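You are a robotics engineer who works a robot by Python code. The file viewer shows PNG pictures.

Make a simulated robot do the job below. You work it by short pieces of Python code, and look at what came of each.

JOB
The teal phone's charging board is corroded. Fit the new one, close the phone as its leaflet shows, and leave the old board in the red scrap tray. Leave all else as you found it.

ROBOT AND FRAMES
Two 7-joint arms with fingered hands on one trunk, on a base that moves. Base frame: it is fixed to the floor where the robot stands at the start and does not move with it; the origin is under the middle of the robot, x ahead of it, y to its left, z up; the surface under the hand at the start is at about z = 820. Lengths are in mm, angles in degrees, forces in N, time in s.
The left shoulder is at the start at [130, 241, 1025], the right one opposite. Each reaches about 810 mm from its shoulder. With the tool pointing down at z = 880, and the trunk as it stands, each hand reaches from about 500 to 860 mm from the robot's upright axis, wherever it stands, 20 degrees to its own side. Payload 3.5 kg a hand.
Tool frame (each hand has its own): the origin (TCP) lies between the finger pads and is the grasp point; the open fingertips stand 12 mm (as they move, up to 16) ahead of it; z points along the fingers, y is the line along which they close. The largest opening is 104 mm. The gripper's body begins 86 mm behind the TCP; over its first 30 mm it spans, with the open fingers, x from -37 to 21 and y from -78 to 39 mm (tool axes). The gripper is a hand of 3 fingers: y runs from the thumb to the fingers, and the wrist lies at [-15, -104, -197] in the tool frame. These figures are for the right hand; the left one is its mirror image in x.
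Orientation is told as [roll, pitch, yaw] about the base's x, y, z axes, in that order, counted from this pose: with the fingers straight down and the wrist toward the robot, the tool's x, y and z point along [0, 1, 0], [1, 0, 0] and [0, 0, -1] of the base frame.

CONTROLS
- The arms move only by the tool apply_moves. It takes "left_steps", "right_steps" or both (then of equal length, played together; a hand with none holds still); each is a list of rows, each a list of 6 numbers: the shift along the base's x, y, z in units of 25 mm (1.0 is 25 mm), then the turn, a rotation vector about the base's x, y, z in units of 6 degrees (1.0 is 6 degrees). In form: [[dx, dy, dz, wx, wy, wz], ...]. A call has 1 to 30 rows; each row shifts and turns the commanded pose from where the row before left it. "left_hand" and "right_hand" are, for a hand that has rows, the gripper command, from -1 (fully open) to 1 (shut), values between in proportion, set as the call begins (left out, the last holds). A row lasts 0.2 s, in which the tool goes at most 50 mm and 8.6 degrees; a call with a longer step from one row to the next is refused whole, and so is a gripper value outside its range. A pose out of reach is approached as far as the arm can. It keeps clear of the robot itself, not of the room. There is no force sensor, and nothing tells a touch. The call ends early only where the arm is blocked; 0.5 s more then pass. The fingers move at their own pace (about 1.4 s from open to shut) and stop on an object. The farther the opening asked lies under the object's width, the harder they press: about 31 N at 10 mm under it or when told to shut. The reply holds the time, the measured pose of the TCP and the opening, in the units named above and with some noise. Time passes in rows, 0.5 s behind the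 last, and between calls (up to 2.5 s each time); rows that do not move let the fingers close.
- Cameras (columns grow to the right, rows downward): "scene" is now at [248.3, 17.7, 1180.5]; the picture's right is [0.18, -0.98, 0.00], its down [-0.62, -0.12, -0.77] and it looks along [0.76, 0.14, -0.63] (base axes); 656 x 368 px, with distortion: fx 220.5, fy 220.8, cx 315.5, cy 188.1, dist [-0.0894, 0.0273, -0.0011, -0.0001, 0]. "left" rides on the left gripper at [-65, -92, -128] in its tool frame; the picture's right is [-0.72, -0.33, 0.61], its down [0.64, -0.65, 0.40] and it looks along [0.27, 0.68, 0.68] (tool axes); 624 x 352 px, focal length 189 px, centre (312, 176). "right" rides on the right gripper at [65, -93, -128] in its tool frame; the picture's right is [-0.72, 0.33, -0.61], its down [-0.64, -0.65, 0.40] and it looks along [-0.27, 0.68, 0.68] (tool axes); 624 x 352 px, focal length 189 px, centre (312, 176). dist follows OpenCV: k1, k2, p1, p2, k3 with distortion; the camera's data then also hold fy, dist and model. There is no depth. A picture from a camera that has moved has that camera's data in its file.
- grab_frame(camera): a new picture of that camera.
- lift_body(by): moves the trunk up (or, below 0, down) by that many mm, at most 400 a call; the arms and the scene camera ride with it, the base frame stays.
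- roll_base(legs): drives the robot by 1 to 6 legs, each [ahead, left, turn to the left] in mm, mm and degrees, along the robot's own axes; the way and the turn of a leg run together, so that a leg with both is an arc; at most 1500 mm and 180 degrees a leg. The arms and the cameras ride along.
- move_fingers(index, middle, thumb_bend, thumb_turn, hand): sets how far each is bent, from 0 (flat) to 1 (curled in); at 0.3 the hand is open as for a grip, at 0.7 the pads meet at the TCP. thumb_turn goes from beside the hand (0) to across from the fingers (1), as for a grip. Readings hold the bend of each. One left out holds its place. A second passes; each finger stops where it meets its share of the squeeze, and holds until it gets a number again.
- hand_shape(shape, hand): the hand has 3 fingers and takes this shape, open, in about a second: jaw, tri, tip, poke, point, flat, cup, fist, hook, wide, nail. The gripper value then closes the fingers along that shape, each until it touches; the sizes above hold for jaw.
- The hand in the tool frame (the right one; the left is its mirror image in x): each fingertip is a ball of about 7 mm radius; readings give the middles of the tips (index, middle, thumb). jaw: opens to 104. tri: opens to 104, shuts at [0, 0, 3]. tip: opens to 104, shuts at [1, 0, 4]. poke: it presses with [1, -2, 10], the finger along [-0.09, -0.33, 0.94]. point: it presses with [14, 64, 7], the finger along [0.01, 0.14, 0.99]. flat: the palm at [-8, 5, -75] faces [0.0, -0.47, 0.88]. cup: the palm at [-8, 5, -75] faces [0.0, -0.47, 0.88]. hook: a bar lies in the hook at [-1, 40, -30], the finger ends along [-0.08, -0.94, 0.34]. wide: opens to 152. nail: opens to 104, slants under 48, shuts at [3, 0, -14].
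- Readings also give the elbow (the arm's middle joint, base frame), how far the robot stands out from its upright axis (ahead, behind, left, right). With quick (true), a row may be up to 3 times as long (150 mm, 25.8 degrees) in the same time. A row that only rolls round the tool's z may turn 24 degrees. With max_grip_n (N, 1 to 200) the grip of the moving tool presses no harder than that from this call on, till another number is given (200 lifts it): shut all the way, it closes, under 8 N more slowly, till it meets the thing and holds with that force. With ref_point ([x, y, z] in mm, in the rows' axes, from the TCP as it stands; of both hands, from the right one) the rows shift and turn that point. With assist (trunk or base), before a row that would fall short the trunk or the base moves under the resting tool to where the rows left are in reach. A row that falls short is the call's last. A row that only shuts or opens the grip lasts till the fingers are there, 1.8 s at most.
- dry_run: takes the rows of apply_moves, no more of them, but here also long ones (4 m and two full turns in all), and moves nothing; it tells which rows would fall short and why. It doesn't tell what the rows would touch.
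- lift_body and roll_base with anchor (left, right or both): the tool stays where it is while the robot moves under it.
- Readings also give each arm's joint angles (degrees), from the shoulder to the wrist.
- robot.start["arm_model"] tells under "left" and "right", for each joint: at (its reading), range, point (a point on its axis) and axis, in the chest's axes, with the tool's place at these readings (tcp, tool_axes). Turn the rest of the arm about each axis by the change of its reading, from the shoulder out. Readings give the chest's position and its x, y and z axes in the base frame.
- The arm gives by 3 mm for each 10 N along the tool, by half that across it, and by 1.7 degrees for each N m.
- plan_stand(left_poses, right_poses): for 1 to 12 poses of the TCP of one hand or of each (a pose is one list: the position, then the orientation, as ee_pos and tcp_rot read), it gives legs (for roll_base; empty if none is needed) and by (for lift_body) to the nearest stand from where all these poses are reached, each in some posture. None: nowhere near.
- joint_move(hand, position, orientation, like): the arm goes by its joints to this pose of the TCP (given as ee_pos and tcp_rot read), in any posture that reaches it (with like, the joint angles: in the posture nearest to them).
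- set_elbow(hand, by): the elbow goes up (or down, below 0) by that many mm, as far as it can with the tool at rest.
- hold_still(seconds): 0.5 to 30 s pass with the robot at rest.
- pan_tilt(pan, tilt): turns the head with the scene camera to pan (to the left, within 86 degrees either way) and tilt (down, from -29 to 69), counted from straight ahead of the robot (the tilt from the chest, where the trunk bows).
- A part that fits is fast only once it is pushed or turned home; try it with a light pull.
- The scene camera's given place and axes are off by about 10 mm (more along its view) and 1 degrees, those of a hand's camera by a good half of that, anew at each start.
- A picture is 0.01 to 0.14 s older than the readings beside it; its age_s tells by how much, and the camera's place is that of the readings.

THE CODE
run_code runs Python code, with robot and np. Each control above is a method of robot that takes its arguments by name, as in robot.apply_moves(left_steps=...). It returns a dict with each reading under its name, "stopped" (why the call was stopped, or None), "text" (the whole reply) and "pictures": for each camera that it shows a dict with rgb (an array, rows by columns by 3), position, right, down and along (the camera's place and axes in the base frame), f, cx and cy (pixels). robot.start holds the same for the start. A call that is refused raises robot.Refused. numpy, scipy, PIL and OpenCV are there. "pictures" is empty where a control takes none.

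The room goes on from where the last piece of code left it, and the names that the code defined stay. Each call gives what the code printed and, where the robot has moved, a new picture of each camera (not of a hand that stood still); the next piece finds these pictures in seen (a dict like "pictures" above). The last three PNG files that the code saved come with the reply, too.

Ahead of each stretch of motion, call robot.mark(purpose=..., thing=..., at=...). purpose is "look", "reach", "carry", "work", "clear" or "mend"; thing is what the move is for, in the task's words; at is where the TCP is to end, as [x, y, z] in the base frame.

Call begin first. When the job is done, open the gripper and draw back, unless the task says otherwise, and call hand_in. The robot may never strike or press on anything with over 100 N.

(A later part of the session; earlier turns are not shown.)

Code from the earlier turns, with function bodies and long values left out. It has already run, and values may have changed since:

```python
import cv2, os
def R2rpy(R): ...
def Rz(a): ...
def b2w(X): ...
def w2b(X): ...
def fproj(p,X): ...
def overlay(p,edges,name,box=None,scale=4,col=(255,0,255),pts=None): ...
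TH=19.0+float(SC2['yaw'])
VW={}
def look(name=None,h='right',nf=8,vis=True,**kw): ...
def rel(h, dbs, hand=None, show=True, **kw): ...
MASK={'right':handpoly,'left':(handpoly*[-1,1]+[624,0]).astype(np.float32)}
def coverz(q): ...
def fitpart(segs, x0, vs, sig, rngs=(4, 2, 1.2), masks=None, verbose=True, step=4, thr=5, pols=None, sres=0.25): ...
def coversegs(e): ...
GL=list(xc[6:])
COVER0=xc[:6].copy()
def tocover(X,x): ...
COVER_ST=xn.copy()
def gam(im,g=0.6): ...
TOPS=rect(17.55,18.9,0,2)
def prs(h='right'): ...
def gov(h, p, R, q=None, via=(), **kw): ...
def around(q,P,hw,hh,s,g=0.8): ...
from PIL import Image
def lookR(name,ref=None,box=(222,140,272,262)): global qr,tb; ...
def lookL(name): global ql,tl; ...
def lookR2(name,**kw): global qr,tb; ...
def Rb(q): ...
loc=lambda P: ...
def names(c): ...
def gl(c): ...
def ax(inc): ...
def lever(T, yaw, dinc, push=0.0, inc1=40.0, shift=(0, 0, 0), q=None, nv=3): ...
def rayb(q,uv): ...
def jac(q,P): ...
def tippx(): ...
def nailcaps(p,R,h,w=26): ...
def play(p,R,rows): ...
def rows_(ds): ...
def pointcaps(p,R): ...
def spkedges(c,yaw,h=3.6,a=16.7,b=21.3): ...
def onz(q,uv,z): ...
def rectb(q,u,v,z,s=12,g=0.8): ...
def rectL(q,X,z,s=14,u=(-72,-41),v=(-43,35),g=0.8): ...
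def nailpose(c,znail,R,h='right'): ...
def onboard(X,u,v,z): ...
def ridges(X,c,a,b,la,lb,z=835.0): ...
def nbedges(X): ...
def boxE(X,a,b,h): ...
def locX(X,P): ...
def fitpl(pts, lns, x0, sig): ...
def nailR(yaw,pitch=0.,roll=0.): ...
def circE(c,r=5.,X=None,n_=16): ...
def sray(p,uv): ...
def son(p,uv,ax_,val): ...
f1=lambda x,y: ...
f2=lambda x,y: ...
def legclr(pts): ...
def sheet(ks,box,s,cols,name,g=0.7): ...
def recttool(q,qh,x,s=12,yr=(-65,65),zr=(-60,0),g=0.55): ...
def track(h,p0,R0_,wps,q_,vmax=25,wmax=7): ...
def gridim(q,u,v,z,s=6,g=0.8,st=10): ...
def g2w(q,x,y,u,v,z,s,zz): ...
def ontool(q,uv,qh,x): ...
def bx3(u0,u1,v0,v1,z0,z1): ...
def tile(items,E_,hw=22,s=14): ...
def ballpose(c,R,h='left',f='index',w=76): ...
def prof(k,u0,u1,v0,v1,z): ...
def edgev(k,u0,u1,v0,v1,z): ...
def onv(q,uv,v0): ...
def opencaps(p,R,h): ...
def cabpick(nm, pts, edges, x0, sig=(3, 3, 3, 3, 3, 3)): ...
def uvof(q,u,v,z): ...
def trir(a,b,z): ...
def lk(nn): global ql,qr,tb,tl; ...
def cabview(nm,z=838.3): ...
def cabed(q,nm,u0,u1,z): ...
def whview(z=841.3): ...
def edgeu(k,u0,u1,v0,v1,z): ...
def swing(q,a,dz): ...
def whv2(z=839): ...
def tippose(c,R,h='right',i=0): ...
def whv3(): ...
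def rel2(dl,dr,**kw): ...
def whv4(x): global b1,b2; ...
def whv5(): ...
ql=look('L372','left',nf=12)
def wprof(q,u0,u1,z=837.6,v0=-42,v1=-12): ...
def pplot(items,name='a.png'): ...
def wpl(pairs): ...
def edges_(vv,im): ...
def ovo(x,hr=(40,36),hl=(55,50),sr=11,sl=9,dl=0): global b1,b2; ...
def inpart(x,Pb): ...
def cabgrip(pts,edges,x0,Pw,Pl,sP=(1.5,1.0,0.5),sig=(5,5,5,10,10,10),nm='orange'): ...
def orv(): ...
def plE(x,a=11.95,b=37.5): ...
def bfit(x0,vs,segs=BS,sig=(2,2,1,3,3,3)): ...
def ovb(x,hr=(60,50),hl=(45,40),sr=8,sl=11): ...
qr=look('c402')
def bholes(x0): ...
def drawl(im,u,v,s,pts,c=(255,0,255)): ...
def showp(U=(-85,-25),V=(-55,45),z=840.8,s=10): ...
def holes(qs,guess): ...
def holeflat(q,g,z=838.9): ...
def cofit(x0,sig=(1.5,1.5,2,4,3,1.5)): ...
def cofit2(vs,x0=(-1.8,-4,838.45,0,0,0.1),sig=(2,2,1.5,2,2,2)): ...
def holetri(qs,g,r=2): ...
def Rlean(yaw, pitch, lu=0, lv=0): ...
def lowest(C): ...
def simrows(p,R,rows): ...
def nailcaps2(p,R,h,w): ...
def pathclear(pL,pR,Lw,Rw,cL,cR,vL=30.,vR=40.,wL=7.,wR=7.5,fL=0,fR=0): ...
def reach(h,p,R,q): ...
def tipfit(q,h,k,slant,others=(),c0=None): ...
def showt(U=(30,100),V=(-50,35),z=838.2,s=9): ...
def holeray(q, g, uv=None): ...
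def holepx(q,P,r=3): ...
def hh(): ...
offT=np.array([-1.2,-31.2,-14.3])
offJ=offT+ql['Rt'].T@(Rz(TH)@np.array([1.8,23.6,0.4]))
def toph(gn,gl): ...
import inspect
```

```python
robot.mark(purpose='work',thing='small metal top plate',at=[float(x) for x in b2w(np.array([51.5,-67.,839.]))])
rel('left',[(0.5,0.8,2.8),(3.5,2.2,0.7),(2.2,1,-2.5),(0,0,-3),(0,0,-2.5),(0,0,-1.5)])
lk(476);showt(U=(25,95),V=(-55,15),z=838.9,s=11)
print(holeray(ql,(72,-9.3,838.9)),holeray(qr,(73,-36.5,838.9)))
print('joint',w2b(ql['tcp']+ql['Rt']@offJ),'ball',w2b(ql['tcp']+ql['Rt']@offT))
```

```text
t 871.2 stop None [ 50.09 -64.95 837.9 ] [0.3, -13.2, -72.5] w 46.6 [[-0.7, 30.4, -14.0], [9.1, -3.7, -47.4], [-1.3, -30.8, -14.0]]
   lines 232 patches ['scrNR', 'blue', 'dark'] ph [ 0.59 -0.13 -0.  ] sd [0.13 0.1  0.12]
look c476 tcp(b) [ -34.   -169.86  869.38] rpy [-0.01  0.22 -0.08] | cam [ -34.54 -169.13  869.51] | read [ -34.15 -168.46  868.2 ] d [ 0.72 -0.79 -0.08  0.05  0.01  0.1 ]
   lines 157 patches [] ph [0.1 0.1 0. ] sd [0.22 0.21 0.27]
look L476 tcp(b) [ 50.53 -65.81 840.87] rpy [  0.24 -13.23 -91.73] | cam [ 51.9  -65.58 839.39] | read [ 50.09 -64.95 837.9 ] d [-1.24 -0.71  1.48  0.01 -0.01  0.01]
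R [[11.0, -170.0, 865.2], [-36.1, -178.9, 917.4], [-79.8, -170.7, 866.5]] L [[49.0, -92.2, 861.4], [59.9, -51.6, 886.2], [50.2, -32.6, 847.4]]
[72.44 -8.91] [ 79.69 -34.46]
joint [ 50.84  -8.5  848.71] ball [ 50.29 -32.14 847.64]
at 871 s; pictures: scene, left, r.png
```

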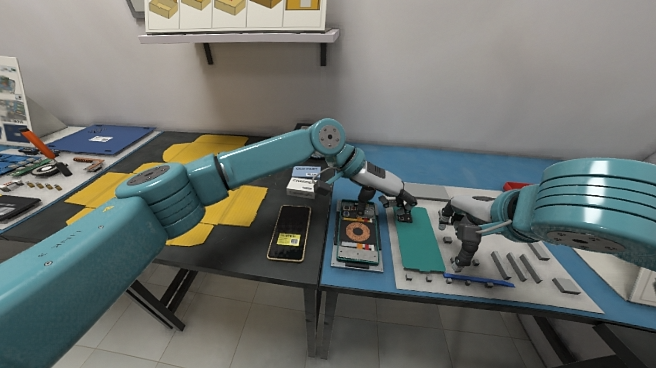

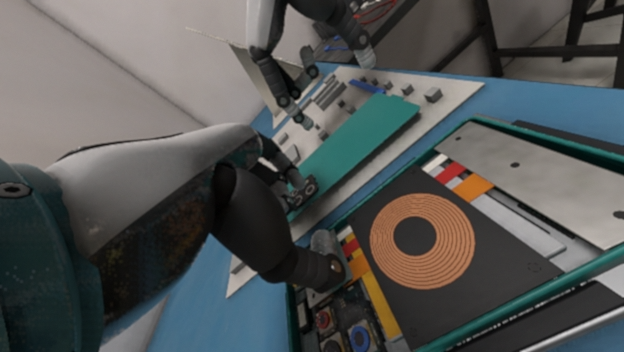

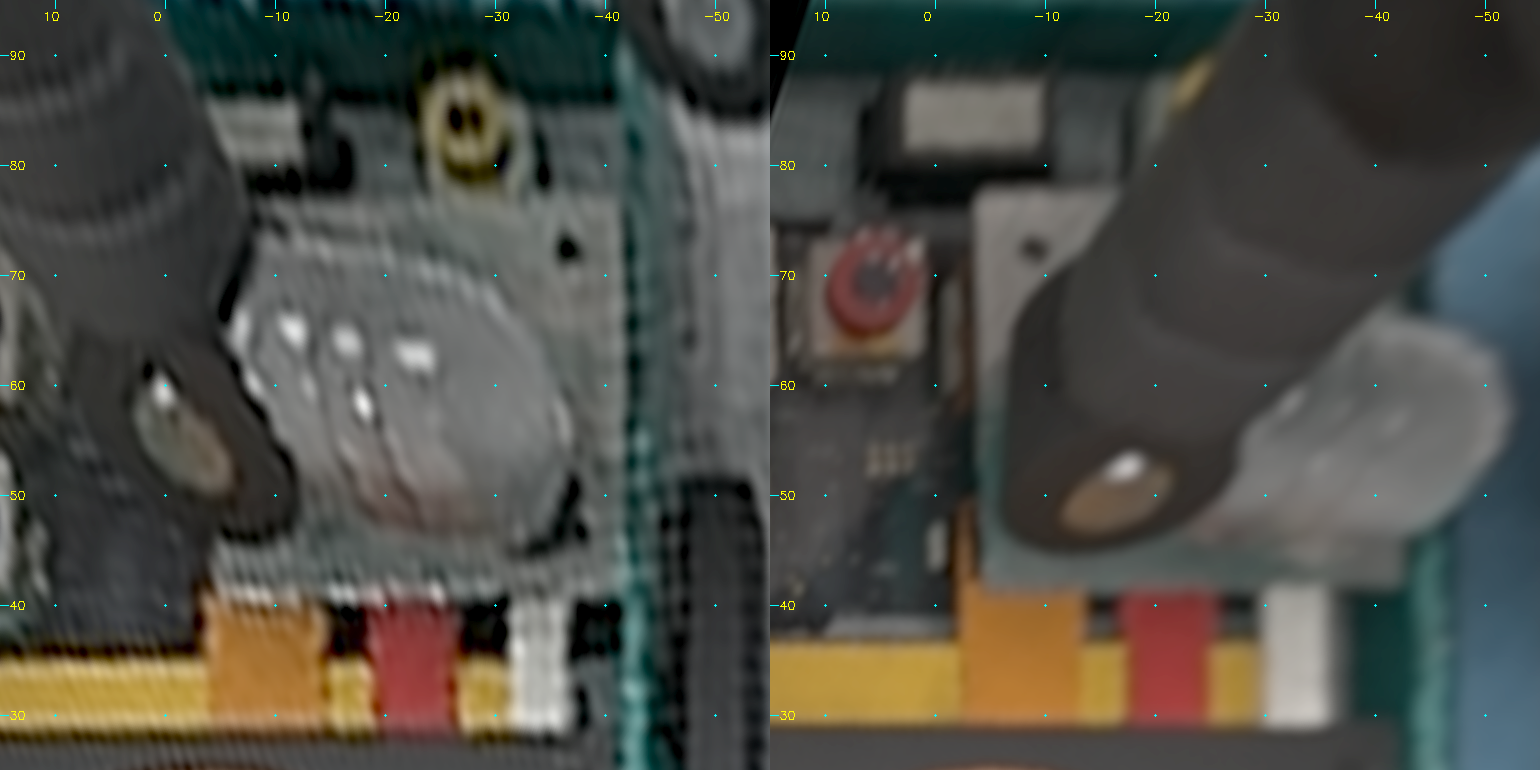

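```python
robot.mark(purpose='clear',thing='small metal top plate',at=[float(x) for x in b2w(np.array([50.5,-68.,860.]))])
rel('left',[(0,0,4),(0,0,6),(0,-1,8),(0,-1,7)])
lk(477);showt(U=(25,95),V=(-55,15),z=838.9,s=11)
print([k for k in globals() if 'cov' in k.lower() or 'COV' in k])
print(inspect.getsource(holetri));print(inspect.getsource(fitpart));print(TOPS if len(str(TOPS))<1500 else 'long')
```

```text
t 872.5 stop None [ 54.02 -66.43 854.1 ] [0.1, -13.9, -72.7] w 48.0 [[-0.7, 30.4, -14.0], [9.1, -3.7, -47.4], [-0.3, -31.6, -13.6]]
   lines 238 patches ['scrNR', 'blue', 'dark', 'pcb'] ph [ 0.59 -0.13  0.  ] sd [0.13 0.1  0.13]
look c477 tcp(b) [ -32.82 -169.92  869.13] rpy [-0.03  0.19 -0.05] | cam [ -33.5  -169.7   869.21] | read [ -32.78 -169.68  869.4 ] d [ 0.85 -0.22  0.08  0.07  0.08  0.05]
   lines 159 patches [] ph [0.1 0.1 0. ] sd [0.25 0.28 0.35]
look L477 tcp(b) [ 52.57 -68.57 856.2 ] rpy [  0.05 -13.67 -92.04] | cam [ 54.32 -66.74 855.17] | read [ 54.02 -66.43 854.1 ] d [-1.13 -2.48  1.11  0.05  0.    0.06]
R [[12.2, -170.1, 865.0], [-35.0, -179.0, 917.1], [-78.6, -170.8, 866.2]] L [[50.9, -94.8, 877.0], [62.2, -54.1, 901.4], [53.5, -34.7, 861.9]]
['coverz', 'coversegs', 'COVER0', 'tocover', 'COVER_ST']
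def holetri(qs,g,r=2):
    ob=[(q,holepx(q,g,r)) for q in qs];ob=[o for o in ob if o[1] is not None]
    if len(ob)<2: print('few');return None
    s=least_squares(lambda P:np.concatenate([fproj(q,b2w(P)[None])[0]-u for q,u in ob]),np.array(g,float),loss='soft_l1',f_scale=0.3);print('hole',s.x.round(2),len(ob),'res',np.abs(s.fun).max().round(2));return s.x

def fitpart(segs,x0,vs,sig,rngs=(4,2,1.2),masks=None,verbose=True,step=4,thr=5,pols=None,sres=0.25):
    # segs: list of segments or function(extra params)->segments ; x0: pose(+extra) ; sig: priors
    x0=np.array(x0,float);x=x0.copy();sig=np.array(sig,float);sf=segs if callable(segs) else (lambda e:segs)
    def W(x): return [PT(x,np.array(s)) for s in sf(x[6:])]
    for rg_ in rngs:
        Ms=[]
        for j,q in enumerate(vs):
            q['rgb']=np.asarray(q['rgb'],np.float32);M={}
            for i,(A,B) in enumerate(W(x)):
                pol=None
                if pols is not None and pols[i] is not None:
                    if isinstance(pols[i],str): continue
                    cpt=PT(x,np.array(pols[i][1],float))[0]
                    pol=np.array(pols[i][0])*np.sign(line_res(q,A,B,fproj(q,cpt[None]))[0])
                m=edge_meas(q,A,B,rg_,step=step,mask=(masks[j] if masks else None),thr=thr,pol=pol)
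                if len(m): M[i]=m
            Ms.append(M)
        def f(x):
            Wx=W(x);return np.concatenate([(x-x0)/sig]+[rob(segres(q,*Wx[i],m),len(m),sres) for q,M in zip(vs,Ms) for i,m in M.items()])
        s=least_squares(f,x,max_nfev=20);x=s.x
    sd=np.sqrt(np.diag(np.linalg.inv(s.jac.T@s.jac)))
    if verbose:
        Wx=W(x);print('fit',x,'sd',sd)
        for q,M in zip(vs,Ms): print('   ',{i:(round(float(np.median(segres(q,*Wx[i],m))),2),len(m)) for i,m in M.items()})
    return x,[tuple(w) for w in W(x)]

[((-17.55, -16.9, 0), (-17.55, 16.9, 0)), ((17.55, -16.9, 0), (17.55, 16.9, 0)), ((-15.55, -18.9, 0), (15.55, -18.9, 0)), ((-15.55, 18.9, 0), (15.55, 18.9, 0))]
at 872 s; pictures: scene, left, r.png
```

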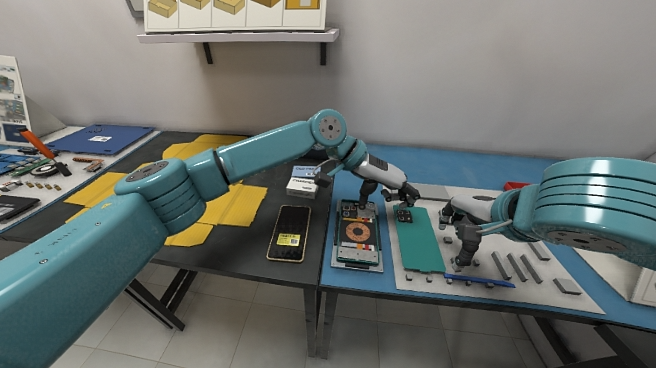

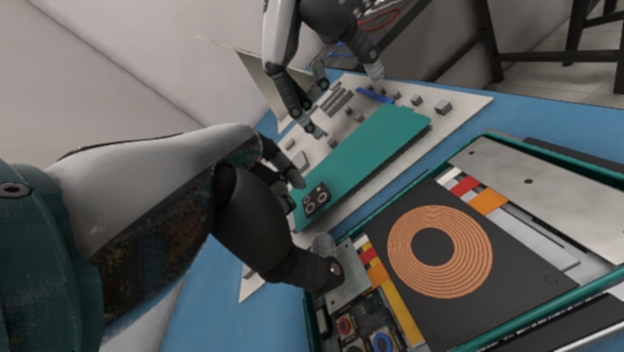

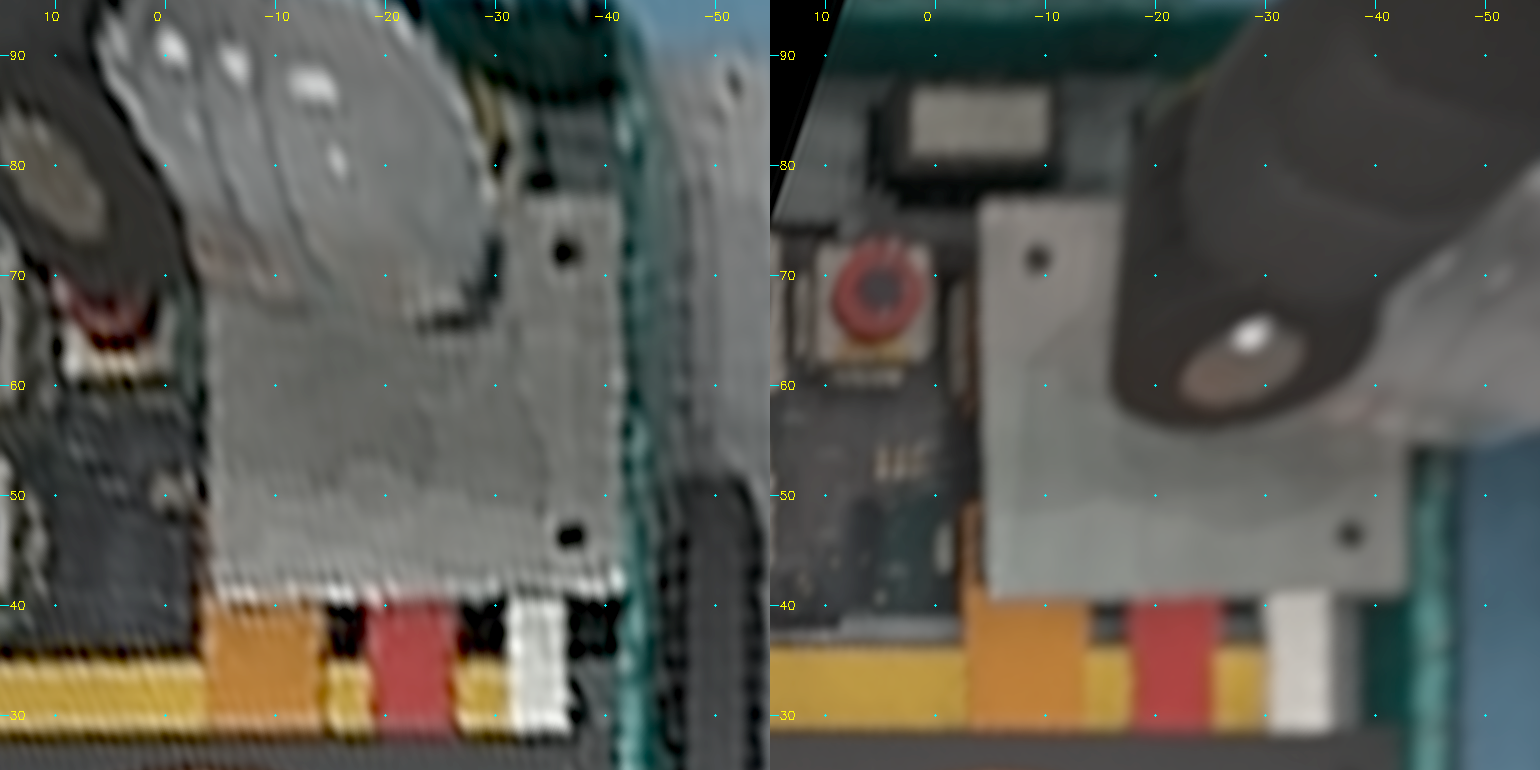

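```python
holetri([qr,ql],(46.3,-37,838.9))
print('FL',holeray(ql,(71.6,-9.3,838.9)),'NR L',holeray(ql,(46.3,-37.6,838.9)),'NR R',holeray(qr,(46.3,-36.8,838.9)),'FR R',holeray(qr,(72.2,-36.5,838.9)))
x,_=fitpart(TOPS,[58.9,-23,838.9,0,0,1],[qr,ql],[1,1,1,3,3,2],rngs=(2,1.2,1.0),masks=[MASK['right'],MASK['left']])
for k in ['c475','c476','c477']:
    q=VW[k];print(k,holeray(q,(72.4,-36.5,838.9)) )
    im=rectb(q,(36,48),(-40,-4),838.9,10,1.0).astype(float)
    for v0,v1 in [(-6,-12),(-19,-25),(-32,-36)]:
        pr=im[:,int((-4-v0)*10):int((-4-v1)*10)].mean(1)
        b=pr[:,2];d=np.abs(np.diff(cv2.GaussianBlur(b,(1,7),0).ravel()));i=np.argmax(d);print('   v',v0,'edge u',48-(i+1)/10)
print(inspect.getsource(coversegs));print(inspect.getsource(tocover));print(COVER0,COVER_ST);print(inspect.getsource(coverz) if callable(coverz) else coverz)
```

```text
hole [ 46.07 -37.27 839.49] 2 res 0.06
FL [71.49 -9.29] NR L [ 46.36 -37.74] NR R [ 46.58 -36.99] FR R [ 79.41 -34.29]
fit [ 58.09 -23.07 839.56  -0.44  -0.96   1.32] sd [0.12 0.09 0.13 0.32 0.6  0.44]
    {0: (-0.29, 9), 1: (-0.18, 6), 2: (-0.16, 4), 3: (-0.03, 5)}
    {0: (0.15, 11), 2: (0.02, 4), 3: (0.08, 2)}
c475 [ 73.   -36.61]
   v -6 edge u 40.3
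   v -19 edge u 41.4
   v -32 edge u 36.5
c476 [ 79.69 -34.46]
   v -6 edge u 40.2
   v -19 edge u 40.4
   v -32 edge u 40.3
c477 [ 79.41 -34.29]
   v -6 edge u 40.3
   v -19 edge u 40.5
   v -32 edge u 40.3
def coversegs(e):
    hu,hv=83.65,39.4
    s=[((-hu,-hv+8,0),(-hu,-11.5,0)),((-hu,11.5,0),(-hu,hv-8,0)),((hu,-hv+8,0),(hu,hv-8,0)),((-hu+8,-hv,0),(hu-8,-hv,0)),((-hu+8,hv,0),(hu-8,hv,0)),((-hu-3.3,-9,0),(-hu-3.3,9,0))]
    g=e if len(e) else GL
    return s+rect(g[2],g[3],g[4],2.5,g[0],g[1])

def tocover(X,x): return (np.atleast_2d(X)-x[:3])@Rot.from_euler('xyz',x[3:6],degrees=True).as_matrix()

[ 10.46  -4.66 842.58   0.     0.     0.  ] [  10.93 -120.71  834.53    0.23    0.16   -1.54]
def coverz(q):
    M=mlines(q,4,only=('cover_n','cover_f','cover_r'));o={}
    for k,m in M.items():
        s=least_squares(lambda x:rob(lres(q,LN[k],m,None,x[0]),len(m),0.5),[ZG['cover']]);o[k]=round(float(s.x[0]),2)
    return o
at 872 s; pictures: none, as the robot has not moved
```

```python
R=Rlean(-92,-19.5,0)
def jp(c): return b2w(np.array(c,float))-R@offJ
p1=jp((71.3,-10.8,853));p2=jp((71.3,-10.8,846.0))
print(w2b(p2),'ball',w2b(p2+R@offT))
r=gov('left',p2,R,ql,via=[(p1,R)],vmax=6.,wmax=4.,mark=('work','small metal top plate'))
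lk(478);showt(U=(25,95),V=(-55,15),z=838.9,s=11)
print('joint',w2b(ql['tcp']+ql['Rt']@offJ),'ball',w2b(ql['tcp']+ql['Rt']@offT))
print('NR R',holeray(qr,(46.3,-36.8,838.9)),'NR L',holeray(ql,(46.3,-37.6,838.9)))
```

```text
[ 70.61 -68.62 844.46] ball [ 70.61 -34.41 847.52]
t 874.1 [ 69.3  -68.48 842.9 ] [0.1, -19.4, -72.9] w 48.1 [[-0.7, 30.4, -14.0], [9.1, -3.7, -47.4], [-0.3, -31.6, -13.6]] [0.61, 0.93, 0.38, 1.0]
   lines 240 patches ['scrNR', 'blue', 'red', 'dark', 'pcb'] ph [ 0.64 -0.15  0.01] sd [0.13 0.1  0.13]
look c478 tcp(b) [ -32.97 -169.95  869.04] rpy [-0.03  0.19 -0.06] | cam [ -33.6  -169.67  869.  ] | read [ -32.87 -169.65  869.3 ] d [ 0.84 -0.28  0.21  0.07  0.08  0.04]
   lines 162 patches ['pcb', 'byel'] ph [1.07 0.01 0.01] sd [0.28 0.28 0.25]
look L478 tcp(b) [ 68.39 -68.24 844.59] rpy [  0.11 -19.35 -92.16] | cam [ 69.44 -66.88 842.17] | read [ 69.3  -68.48 842.9 ] d [-0.66 -1.67  2.36 -0.01 -0.03  0.04]
R [[12.0, -170.1, 864.9], [-35.1, -179.0, 917.1], [-78.8, -170.8, 866.1]] L [[66.8, -92.2, 867.9], [78.1, -49.4, 888.1], [69.4, -33.9, 847.0]]
joint [ 69.2  -10.43 846.28] ball [ 68.45 -34.04 847.74]
NR R [ 46.29 -36.88] NR L [ 46.01 -36.83]
at 874 s; pictures: scene, left, r.png
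```

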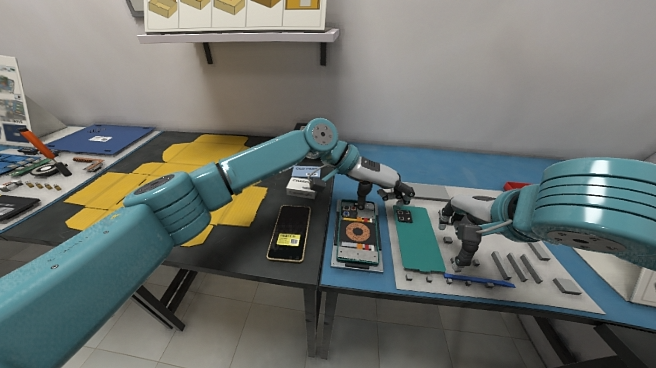

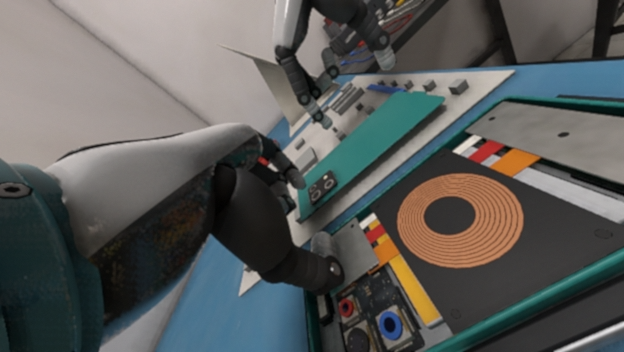

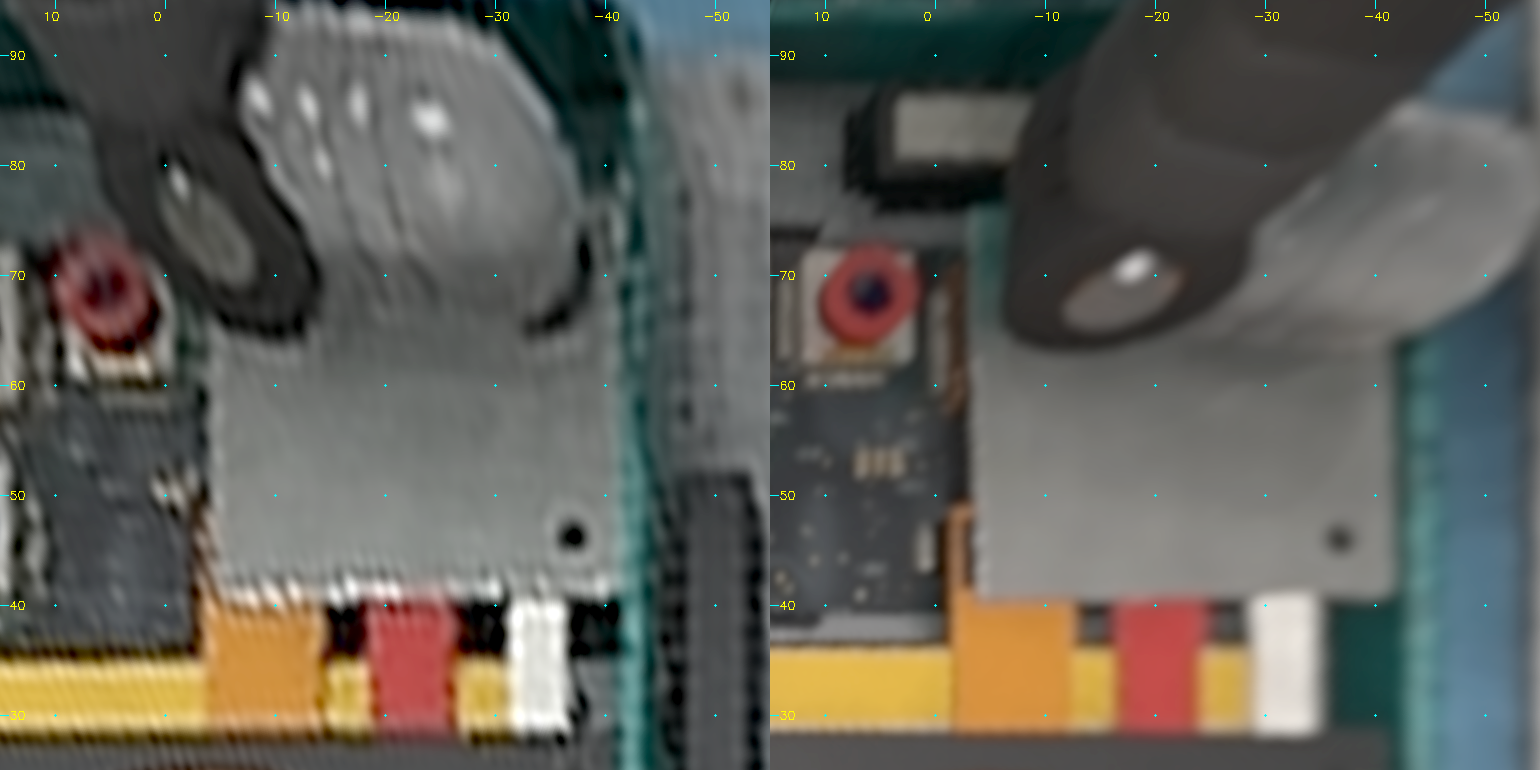

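```python
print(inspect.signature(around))
ims=[]
for k in ['c476','c478','L476','L478']:
    q=VW[k];c=fproj(q,b2w(np.array([[60,-20,842.]])))[0]
    im=gam(np.clip(q['rgb'],0,255).astype(np.uint8),0.7);x0,y0=int(c[0]-40),int(c[1]-35)
    ims.append(cv2.resize(im[y0:y0+64,x0:x0+80],None,fx=10,fy=10,interpolation=cv2.INTER_CUBIC))
Image.fromarray(np.vstack([np.hstack(ims[:2]),np.hstack(ims[2:])])).save('a.png')
for k in ['L470','L471','L472','L473','L474','L475','L476','L477','L478']:
    q=VW[k];s=q['state'];print(k,'vis-read',(w2b(q['tcp'])-w2b(s['left_ee_pos'])).round(1),'joint',w2b(q['tcp']+q['Rt']@offJ).round(1),'pitch',R2rpy(Rz(-TH)@q['Rt'])[1].round(1),s['left_fingertips'][2],s['left_bend'])
```

```text
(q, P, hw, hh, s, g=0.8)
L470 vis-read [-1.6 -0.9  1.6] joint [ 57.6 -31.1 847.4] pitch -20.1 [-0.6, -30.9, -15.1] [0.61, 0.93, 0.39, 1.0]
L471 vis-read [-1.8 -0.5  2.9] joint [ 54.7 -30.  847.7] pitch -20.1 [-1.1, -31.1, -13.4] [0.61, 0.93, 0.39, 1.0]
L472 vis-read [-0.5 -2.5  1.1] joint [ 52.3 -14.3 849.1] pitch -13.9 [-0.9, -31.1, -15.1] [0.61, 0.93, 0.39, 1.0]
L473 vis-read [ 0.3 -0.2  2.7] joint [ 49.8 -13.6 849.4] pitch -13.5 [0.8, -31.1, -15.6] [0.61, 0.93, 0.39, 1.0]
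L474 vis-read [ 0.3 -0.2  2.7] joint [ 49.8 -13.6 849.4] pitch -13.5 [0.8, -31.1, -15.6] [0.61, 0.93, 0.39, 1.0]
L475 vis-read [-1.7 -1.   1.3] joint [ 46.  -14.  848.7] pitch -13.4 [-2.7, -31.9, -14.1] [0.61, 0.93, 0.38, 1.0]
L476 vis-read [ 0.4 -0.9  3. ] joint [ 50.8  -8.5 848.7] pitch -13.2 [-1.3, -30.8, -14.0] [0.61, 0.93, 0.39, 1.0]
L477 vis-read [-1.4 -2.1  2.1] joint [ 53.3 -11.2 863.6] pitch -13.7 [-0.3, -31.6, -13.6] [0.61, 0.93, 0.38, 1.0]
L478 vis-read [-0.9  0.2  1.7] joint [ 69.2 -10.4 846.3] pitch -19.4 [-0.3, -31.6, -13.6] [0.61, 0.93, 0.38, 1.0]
at 874 s; pictures: a.png
```

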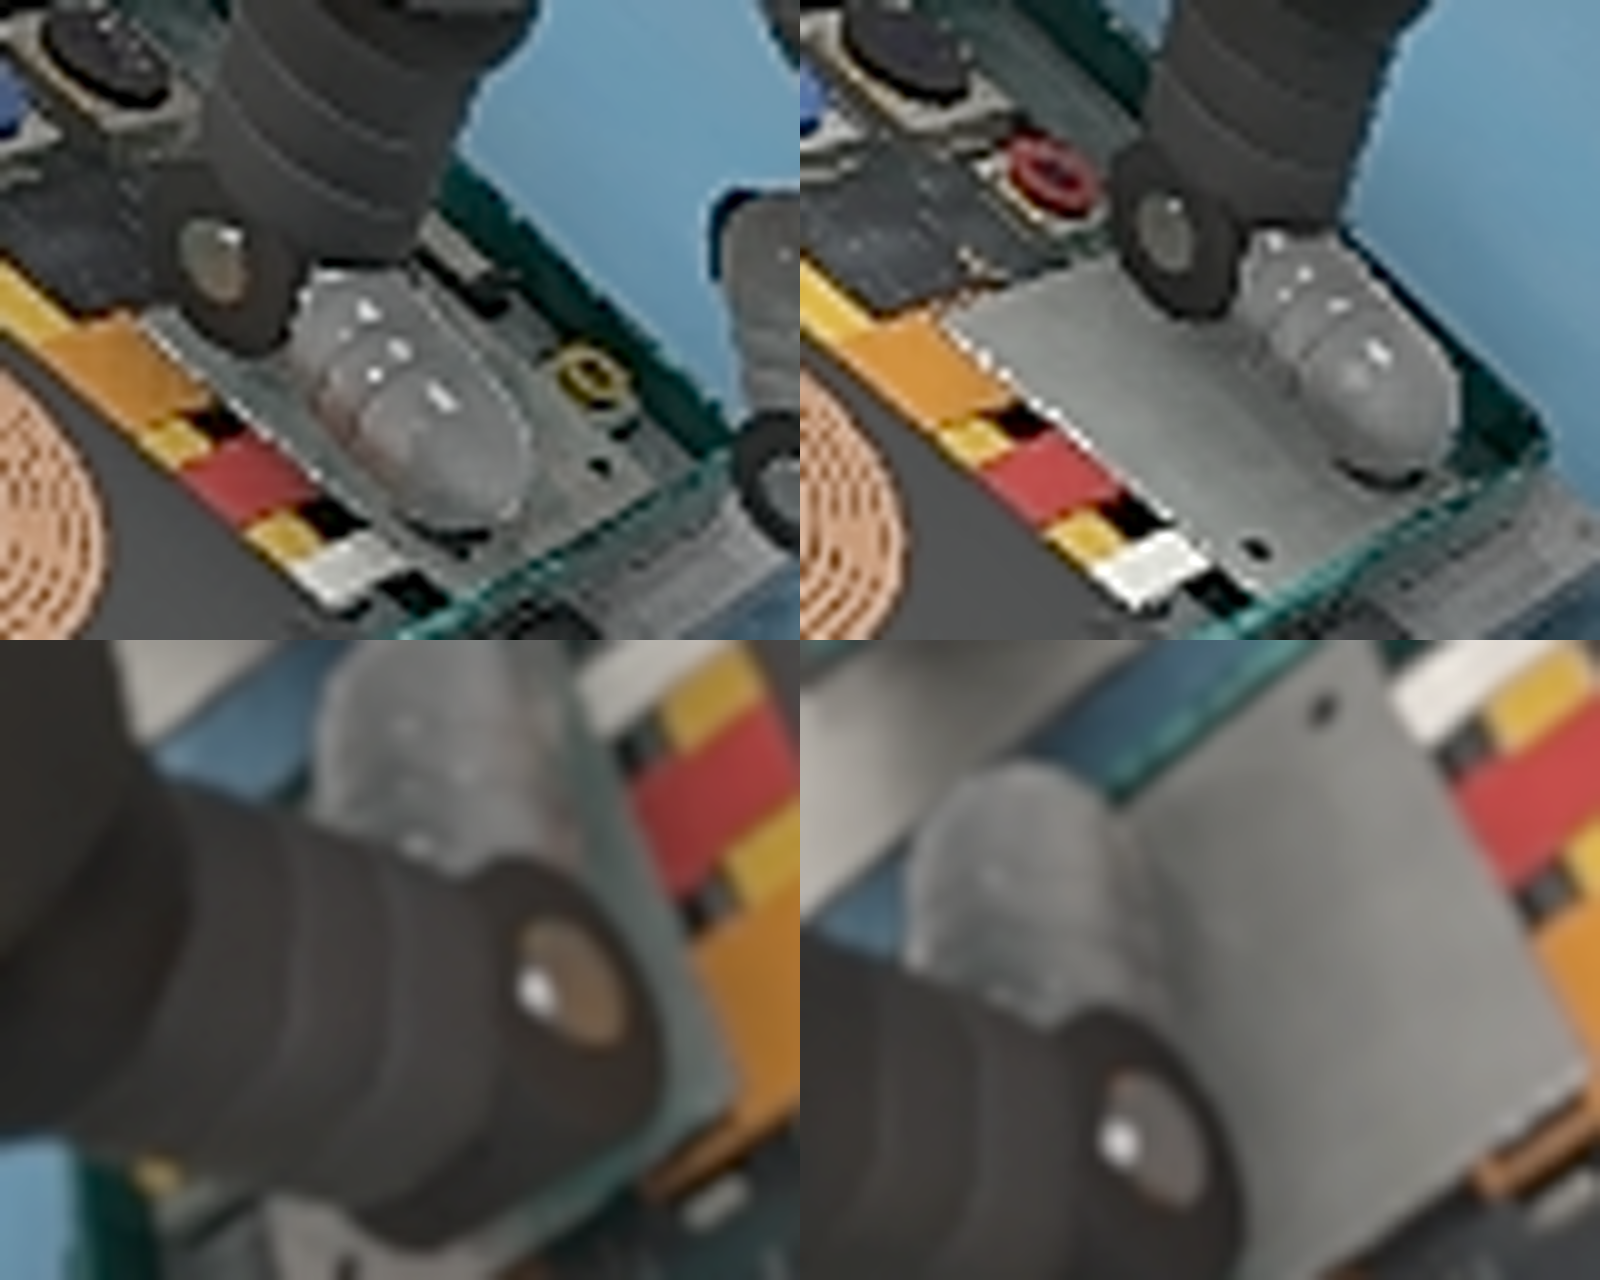

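```python
R=Rlean(-92,-8,0)
def bp(c): return b2w(np.array(c,float))-R@offT
p1=bp((70.5,-14,851.5));p2=bp((70.5,-12.5,843.8))
print(w2b(p2),'joint',w2b(p2+R@offJ))
Rm=Rlean(-92,-15,0);p0=b2w(np.array([69,-28,852.]))-Rm@offT
r=gov('left',p2,R,ql,via=[(p0,Rm),(p1,R)],vmax=7.,wmax=4.,mark=('work','small metal top plate'))
lk(479);showt(U=(25,95),V=(-55,15),z=838.9,s=11)
print('joint',w2b(ql['tcp']+ql['Rt']@offJ),'ball',w2b(ql['tcp']+ql['Rt']@offT))
print('NR R',holeray(qr,(46.3,-36.8,838.9)),'NR L',holeray(ql,(46.3,-37.6,838.9)))
```

```text
[ 70.55 -45.41 833.98] joint [ 71.19  10.94 847.02]
t 875.6 [ 70.65 -44.59 835.3 ] [0.1, -8.2, -72.8] w 46.6 [[-0.7, 30.4, -14.0], [9.1, -3.7, -47.4], [-1.6, -30.0, -14.7]] [0.61, 0.93, 0.4, 1.0]
   lines 234 patches ['scrNR', 'blue', 'dark'] ph [0.44 0.01 0.01] sd [0.13 0.1  0.13]
look c479 tcp(b) [ -33.32 -169.94  869.19] rpy [-0.02  0.15 -0.05] | cam [ -33.98 -169.73  869.25] | read [ -33.19 -169.64  869.5 ] d [ 0.81 -0.22  0.09  0.08  0.06  0.05]
   lines 192 patches ['blue', 'pcb', 'byel'] ph [ 1.58 -0.22  0.06] sd [0.25 0.08 0.15]
look L479 tcp(b) [ 70.86 -46.63 837.24] rpy [  0.17  -8.18 -92.  ] | cam [ 71.2  -46.4  836.27] | read [ 70.65 -44.59 835.3 ] d [-0.45 -0.49  0.91  0.   -0.04  0.1 ]
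R [[11.7, -170.1, 865.1], [-35.5, -179.0, 917.2], [-79.1, -170.8, 866.2]] L [[69.1, -74.7, 855.4], [80.2, -36.5, 883.7], [70.3, -14.8, 847.5]]
joint [ 71.43   9.76 850.09] ball [ 70.77 -13.69 846.95]
NR R [ 46.37 -36.77] NR L [ 46.39 -37.26]
at 876 s; pictures: scene, left, r.png
```

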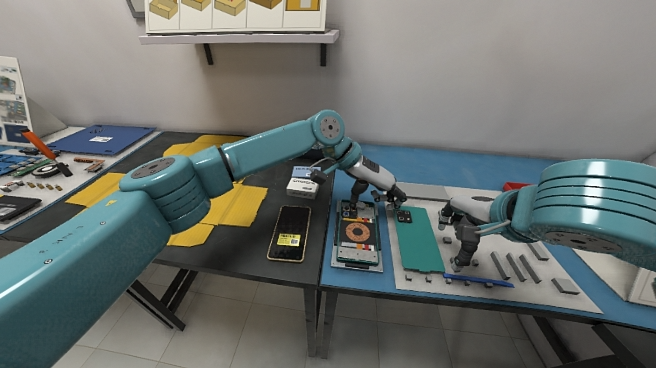

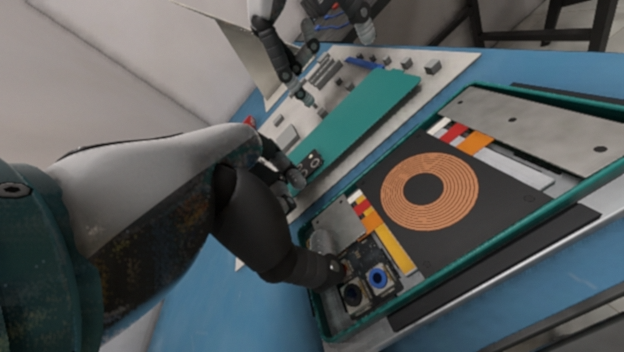

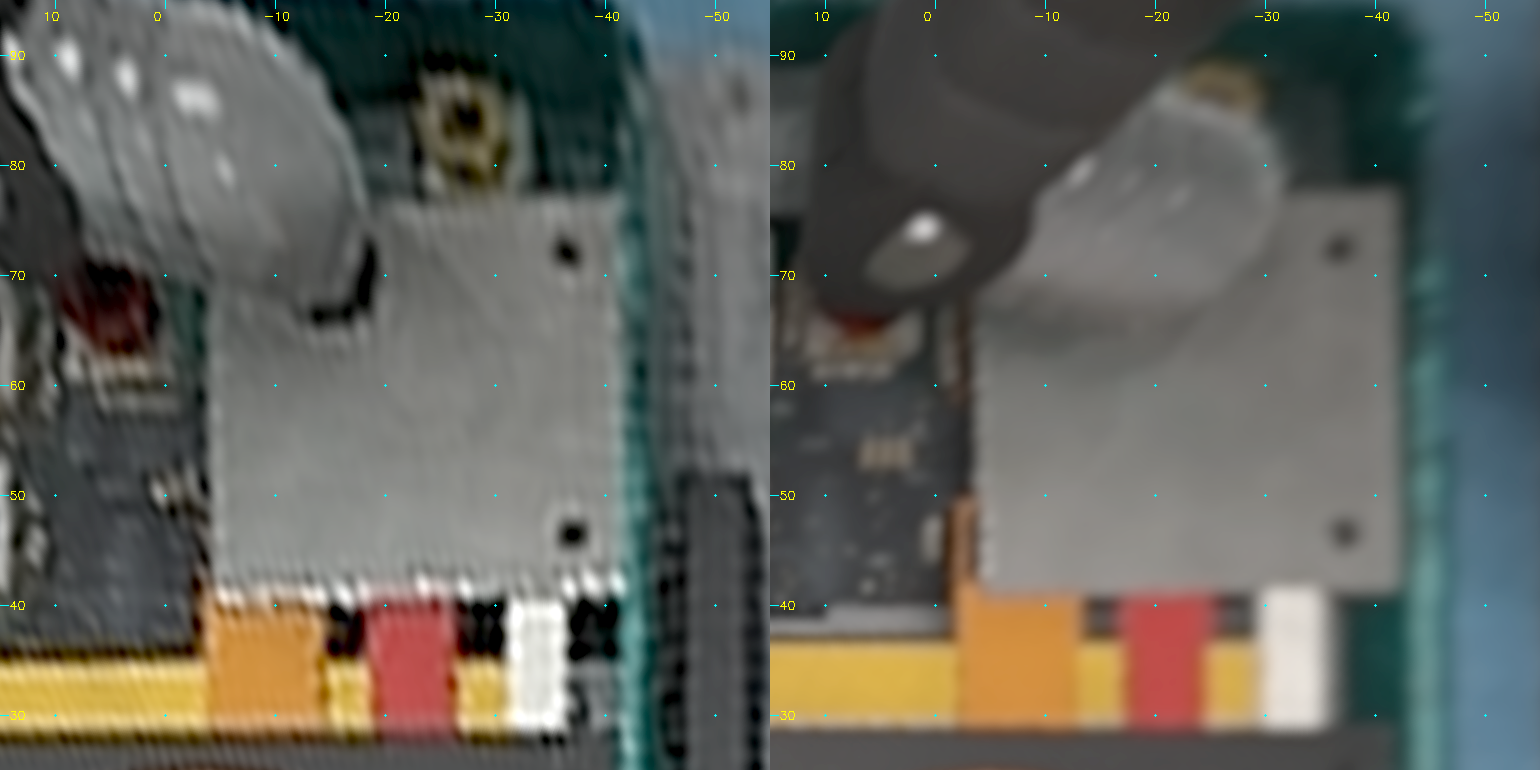

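```python
print(GL)
vs=[VW['c479'],VW['c478'],VW['L477'],VW['L478']]
xc,W=fitpart(coversegs,[13,-128.5,834.55,0,0,-0.2],vs,[4,3,0.3,0.3,0.3,2],rngs=(4,2,1.2),masks=[MASK['right'],MASK['right'],MASK['left'],MASK['left']])
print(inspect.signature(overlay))
def drawsegs(q,W,s=2):
    im=cv2.resize(gam(np.clip(q['rgb'],0,255).astype(np.uint8),0.8),None,fx=s,fy=s,interpolation=cv2.INTER_CUBIC)
    for A,B in W:
        p=fproj(q,np.array([A,B]));p=(p+0.5)*s-0.5
        cv2.line(im,tuple(np.round(p[0]).astype(int)),tuple(np.round(p[1]).astype(int)),(255,0,0),1)
    return im
print(W[0])
Image.fromarray(np.vstack([drawsegs(vs[0],W),drawsegs(vs[2],W)])).save('a.png')
```

```text
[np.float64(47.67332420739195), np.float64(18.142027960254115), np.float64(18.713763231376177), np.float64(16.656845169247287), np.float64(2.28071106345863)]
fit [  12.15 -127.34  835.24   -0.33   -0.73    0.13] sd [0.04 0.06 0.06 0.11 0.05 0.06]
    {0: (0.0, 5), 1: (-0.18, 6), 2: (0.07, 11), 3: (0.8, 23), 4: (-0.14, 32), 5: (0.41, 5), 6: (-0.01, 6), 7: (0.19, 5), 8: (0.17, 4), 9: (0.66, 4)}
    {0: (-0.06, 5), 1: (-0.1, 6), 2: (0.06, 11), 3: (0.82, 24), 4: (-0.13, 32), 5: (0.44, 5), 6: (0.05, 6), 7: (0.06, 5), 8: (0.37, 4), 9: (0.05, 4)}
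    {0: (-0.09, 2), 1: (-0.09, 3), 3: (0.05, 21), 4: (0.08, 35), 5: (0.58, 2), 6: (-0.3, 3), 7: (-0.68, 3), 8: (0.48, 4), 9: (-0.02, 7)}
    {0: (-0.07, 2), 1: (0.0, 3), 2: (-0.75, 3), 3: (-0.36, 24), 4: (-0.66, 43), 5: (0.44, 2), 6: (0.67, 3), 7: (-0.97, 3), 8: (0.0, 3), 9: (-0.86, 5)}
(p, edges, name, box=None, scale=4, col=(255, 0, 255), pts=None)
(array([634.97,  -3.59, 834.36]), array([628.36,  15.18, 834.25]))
at 876 s; pictures: a.png
```

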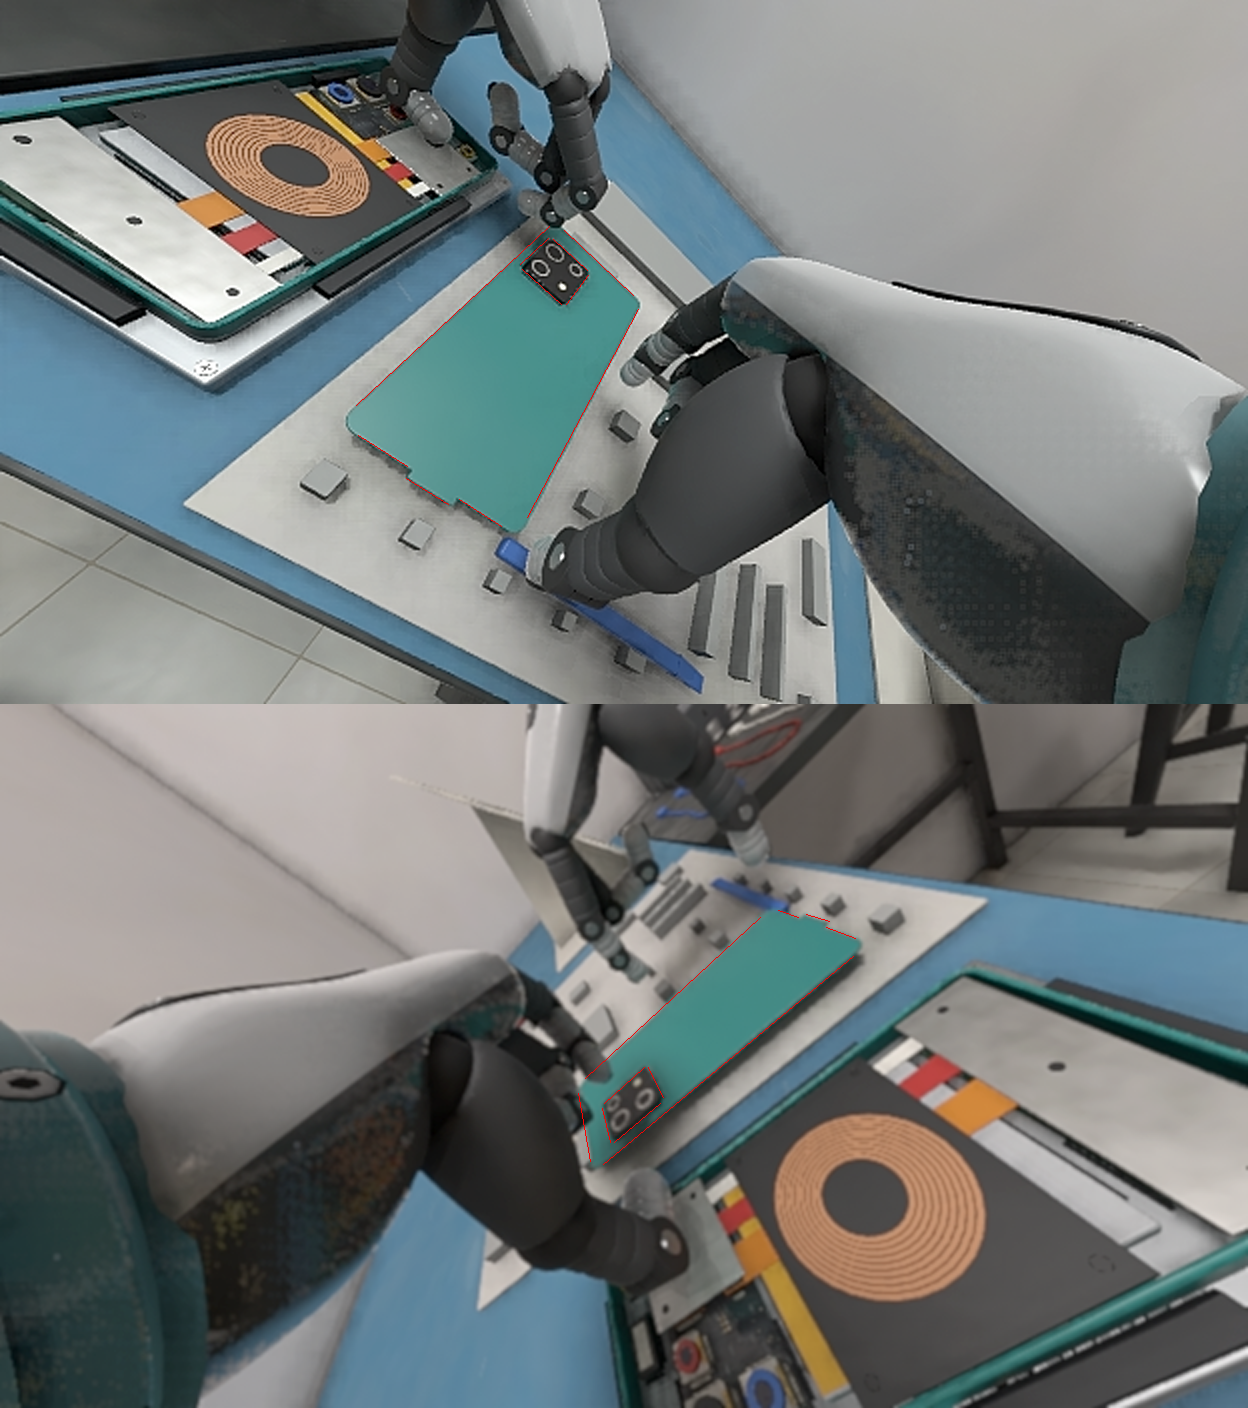

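```python
for k,q in VW.items():
    s=q.get('state')
    if not s or 'left_width' not in s: continue
    if k.startswith('L') and 70<s['left_width']<100 and s['left_bend'][1]<0.7:
        print(k,s['time_s'],w2b(q['tcp']).round(1),R2rpy(Rz(-TH)@q['Rt']).round(1),s['left_width'],s['left_fingertips'])
```

```text
L121 238.1 [-21.8  55.9 879.3] [ 0.   0.  -4.1] 93.9 [[-6.4, 55.0, 4.1], [11.7, 49.2, 4.7], [-1.8, -51.5, 3.8]]
at 876 s; pictures: none, as the robot has not moved
```

```python
L_k=[]
for k,q in VW.items():
    s=q.get('state')
    if not s or 'left_width' not in s: continue
    if 60<s['left_width']<105 and s['left_bend'][1]<0.7 and s['time_s']<330:
        L_k.append(k);print(k,s['time_s'],w2b(s['left_ee_pos']).round(1),s['left_tcp_rot'],s['left_width'],s['left_fingertips'])
```

```text
R6b 14.3 [-35.1 321.3 975.9] [-0.1, 0.0, 17.0] 103.9 [[-5.6, 58.1, 2.3], [10.4, 58.6, 4.6], [-0.6, -59.0, 1.9]]
c1 15.6 [-35.2 321.4 975.8] [-0.1, 0.0, 17.0] 103.9 [[-5.6, 58.1, 2.3], [10.4, 58.6, 4.6], [-0.6, -59.0, 1.9]]
c1b 15.6 [-35.2 321.4 975.8] [-0.1, 0.0, 17.0] 103.9 [[-5.6, 58.1, 2.3], [10.4, 58.6, 4.6], [-0.6, -59.0, 1.9]]
c2 17.1 [-35.3 321.2 975.9] [-0.1, 0.0, 17.0] 103.9 [[-5.6, 58.1, 2.3], [10.4, 58.6, 4.6], [-0.6, -59.0, 1.9]]
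c2b 17.1 [-35.3 321.2 975.9] [-0.1, 0.0, 17.0] 103.9 [[-5.6, 58.1, 2.3], [10.4, 58.6, 4.6], [-0.6, -59.0, 1.9]]
c3 18.9 [-35.8 321.3 975.8] [-0.1, 0.0, 17.0] 103.9 [[-5.6, 58.1, 2.3], [10.4, 58.6, 4.6], [-0.6, -59.0, 1.9]]
c3b 19.5 [-35.6 321.6 975.9] [-0.1, 0.0, 17.0] 103.9 [[-5.6, 58.1, 2.3], [10.4, 58.6, 4.6], [-0.6, -59.0, 1.9]]
c4 23.4 [-35.2 320.9 975.3] [-0.1, 0.0, 17.0] 103.9 [[-5.6, 58.1, 2.3], [10.4, 58.6, 4.6], [-0.6, -59.0, 1.9]]
c5 24.3 [-35.2 320.9 975.3] [-0.1, 0.0, 17.0] 103.9 [[-5.6, 58.1, 2.3], [10.4, 58.6, 4.6], [-0.6, -59.0, 1.9]]
c6 24.9 [-35.2 320.9 975.3] [-0.1, 0.0, 17.0] 103.9 [[-5.6, 58.1, 2.3], [10.4, 58.6, 4.6], [-0.6, -59.0, 1.9]]
c7 26.7 [-35.1 321.  975.3] [-0.1, 0.0, 17.0] 103.9 [[-5.6, 58.1, 2.3], [10.4, 58.6, 4.6], [-0.6, -59.0, 1.9]]
c8 29.2 [-35.1 320.9 975.2] [-0.1, 0.0, 17.0] 103.9 [[-5.6, 58.1, 2.3], [10.4, 58.6, 4.6], [-0.6, -59.0, 1.9]]
c9 31.1 [-35.3 321.1 975.2] [-0.1, 0.0, 17.0] 103.9 [[-5.6, 58.1, 2.3], [10.4, 58.6, 4.6], [-0.6, -59.0, 1.9]]
c10 32.1 [-35.2 320.9 975.3] [-0.1, 0.0, 17.0] 103.9 [[-5.6, 58.1, 2.3], [10.4, 58.6, 4.6], [-0.6, -59.0, 1.9]]
l11 86.8 [ 43.7  -3.8 884.3] [9.9, -0.6, -74.2] 99.6 [[-6.0, 54.9, 4.4], [11.2, 57.0, 4.4], [0.3, -57.1, 2.1]]
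c40 86.8 [ 43.7  -3.8 884.3] [9.9, -0.6, -74.2] 99.6 [[-6.0, 54.9, 4.4], [11.2, 57.0, 4.4], [0.3, -57.1, 2.1]]
l12 88.9 [ 52.   -2.1 857.8] [9.5, -0.6, -74.7] 99.6 [[-6.0, 54.9, 4.4], [11.2, 57.0, 4.4], [0.3, -57.1, 2.1]]
c41 88.9 [ 52.   -2.1 857.8] [9.5, -0.6, -74.7] 99.6 [[-6.0, 54.9, 4.4], [11.2, 57.0, 4.4], [0.3, -57.1, 2.1]]
l13 90.9 [ 52.7  -2.7 856.8] [9.7, -1.4, -74.7] 80.6 [[-6.4, 52.0, 4.9], [10.8, 46.9, 3.5], [-0.7, -43.8, 2.5]]
c42 90.9 [ 52.7  -2.7 856.8] [9.7, -1.4, -74.7] 80.6 [[-6.4, 52.0, 4.9], [10.8, 46.9, 3.5], [-0.7, -43.8, 2.5]]
l14 93.8 [ 52.7  -3.2 856.9] [9.8, -1.3, -74.7] 80.3 [[-5.9, 51.5, 4.6], [10.7, 44.2, 4.2], [0.1, -41.4, 3.2]]
c43 93.8 [ 52.7  -3.2 856.9] [9.8, -1.3, -74.7] 80.3 [[-5.9, 51.5, 4.6], [10.7, 44.2, 4.2], [0.1, -41.4, 3.2]]
l15 96.0 [  15.8 -115.   846.1] [0.3, -0.2, -74.0] 80.0 [[-6.5, 52.1, 4.8], [10.7, 44.2, 4.2], [0.1, -41.4, 3.2]]
c44 96.0 [  15.8 -115.   846.1] [0.3, -0.2, -74.0] 80.0 [[-6.5, 52.1, 4.8], [10.7, 44.2, 4.2], [0.1, -41.4, 3.2]]
l16 98.5 [  15.7 -117.8  837.7] [0.3, -0.2, -74.0] 95.3 [[-5.3, 57.2, 2.8], [10.4, 54.7, 4.0], [0.3, -55.0, 2.7]]
c45 98.5 [  15.7 -117.8  837.7] [0.3, -0.2, -74.0] 95.3 [[-5.3, 57.2, 2.8], [10.4, 54.7, 4.0], [0.3, -55.0, 2.7]]
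L121 238.1 [-20.4  56.  877.7] [0.1, 0.0, 15.1] 93.9 [[-6.4, 55.0, 4.1], [11.7, 49.2, 4.7], [-1.8, -51.5, 3.8]]
c121 238.1 [-20.4  56.  877.7] [0.1, 0.0, 15.1] 93.9 [[-6.4, 55.0, 4.1], [11.7, 49.2, 4.7], [-1.8, -51.5, 3.8]]
at 876 s; pictures: none, as the robot has not moved
```

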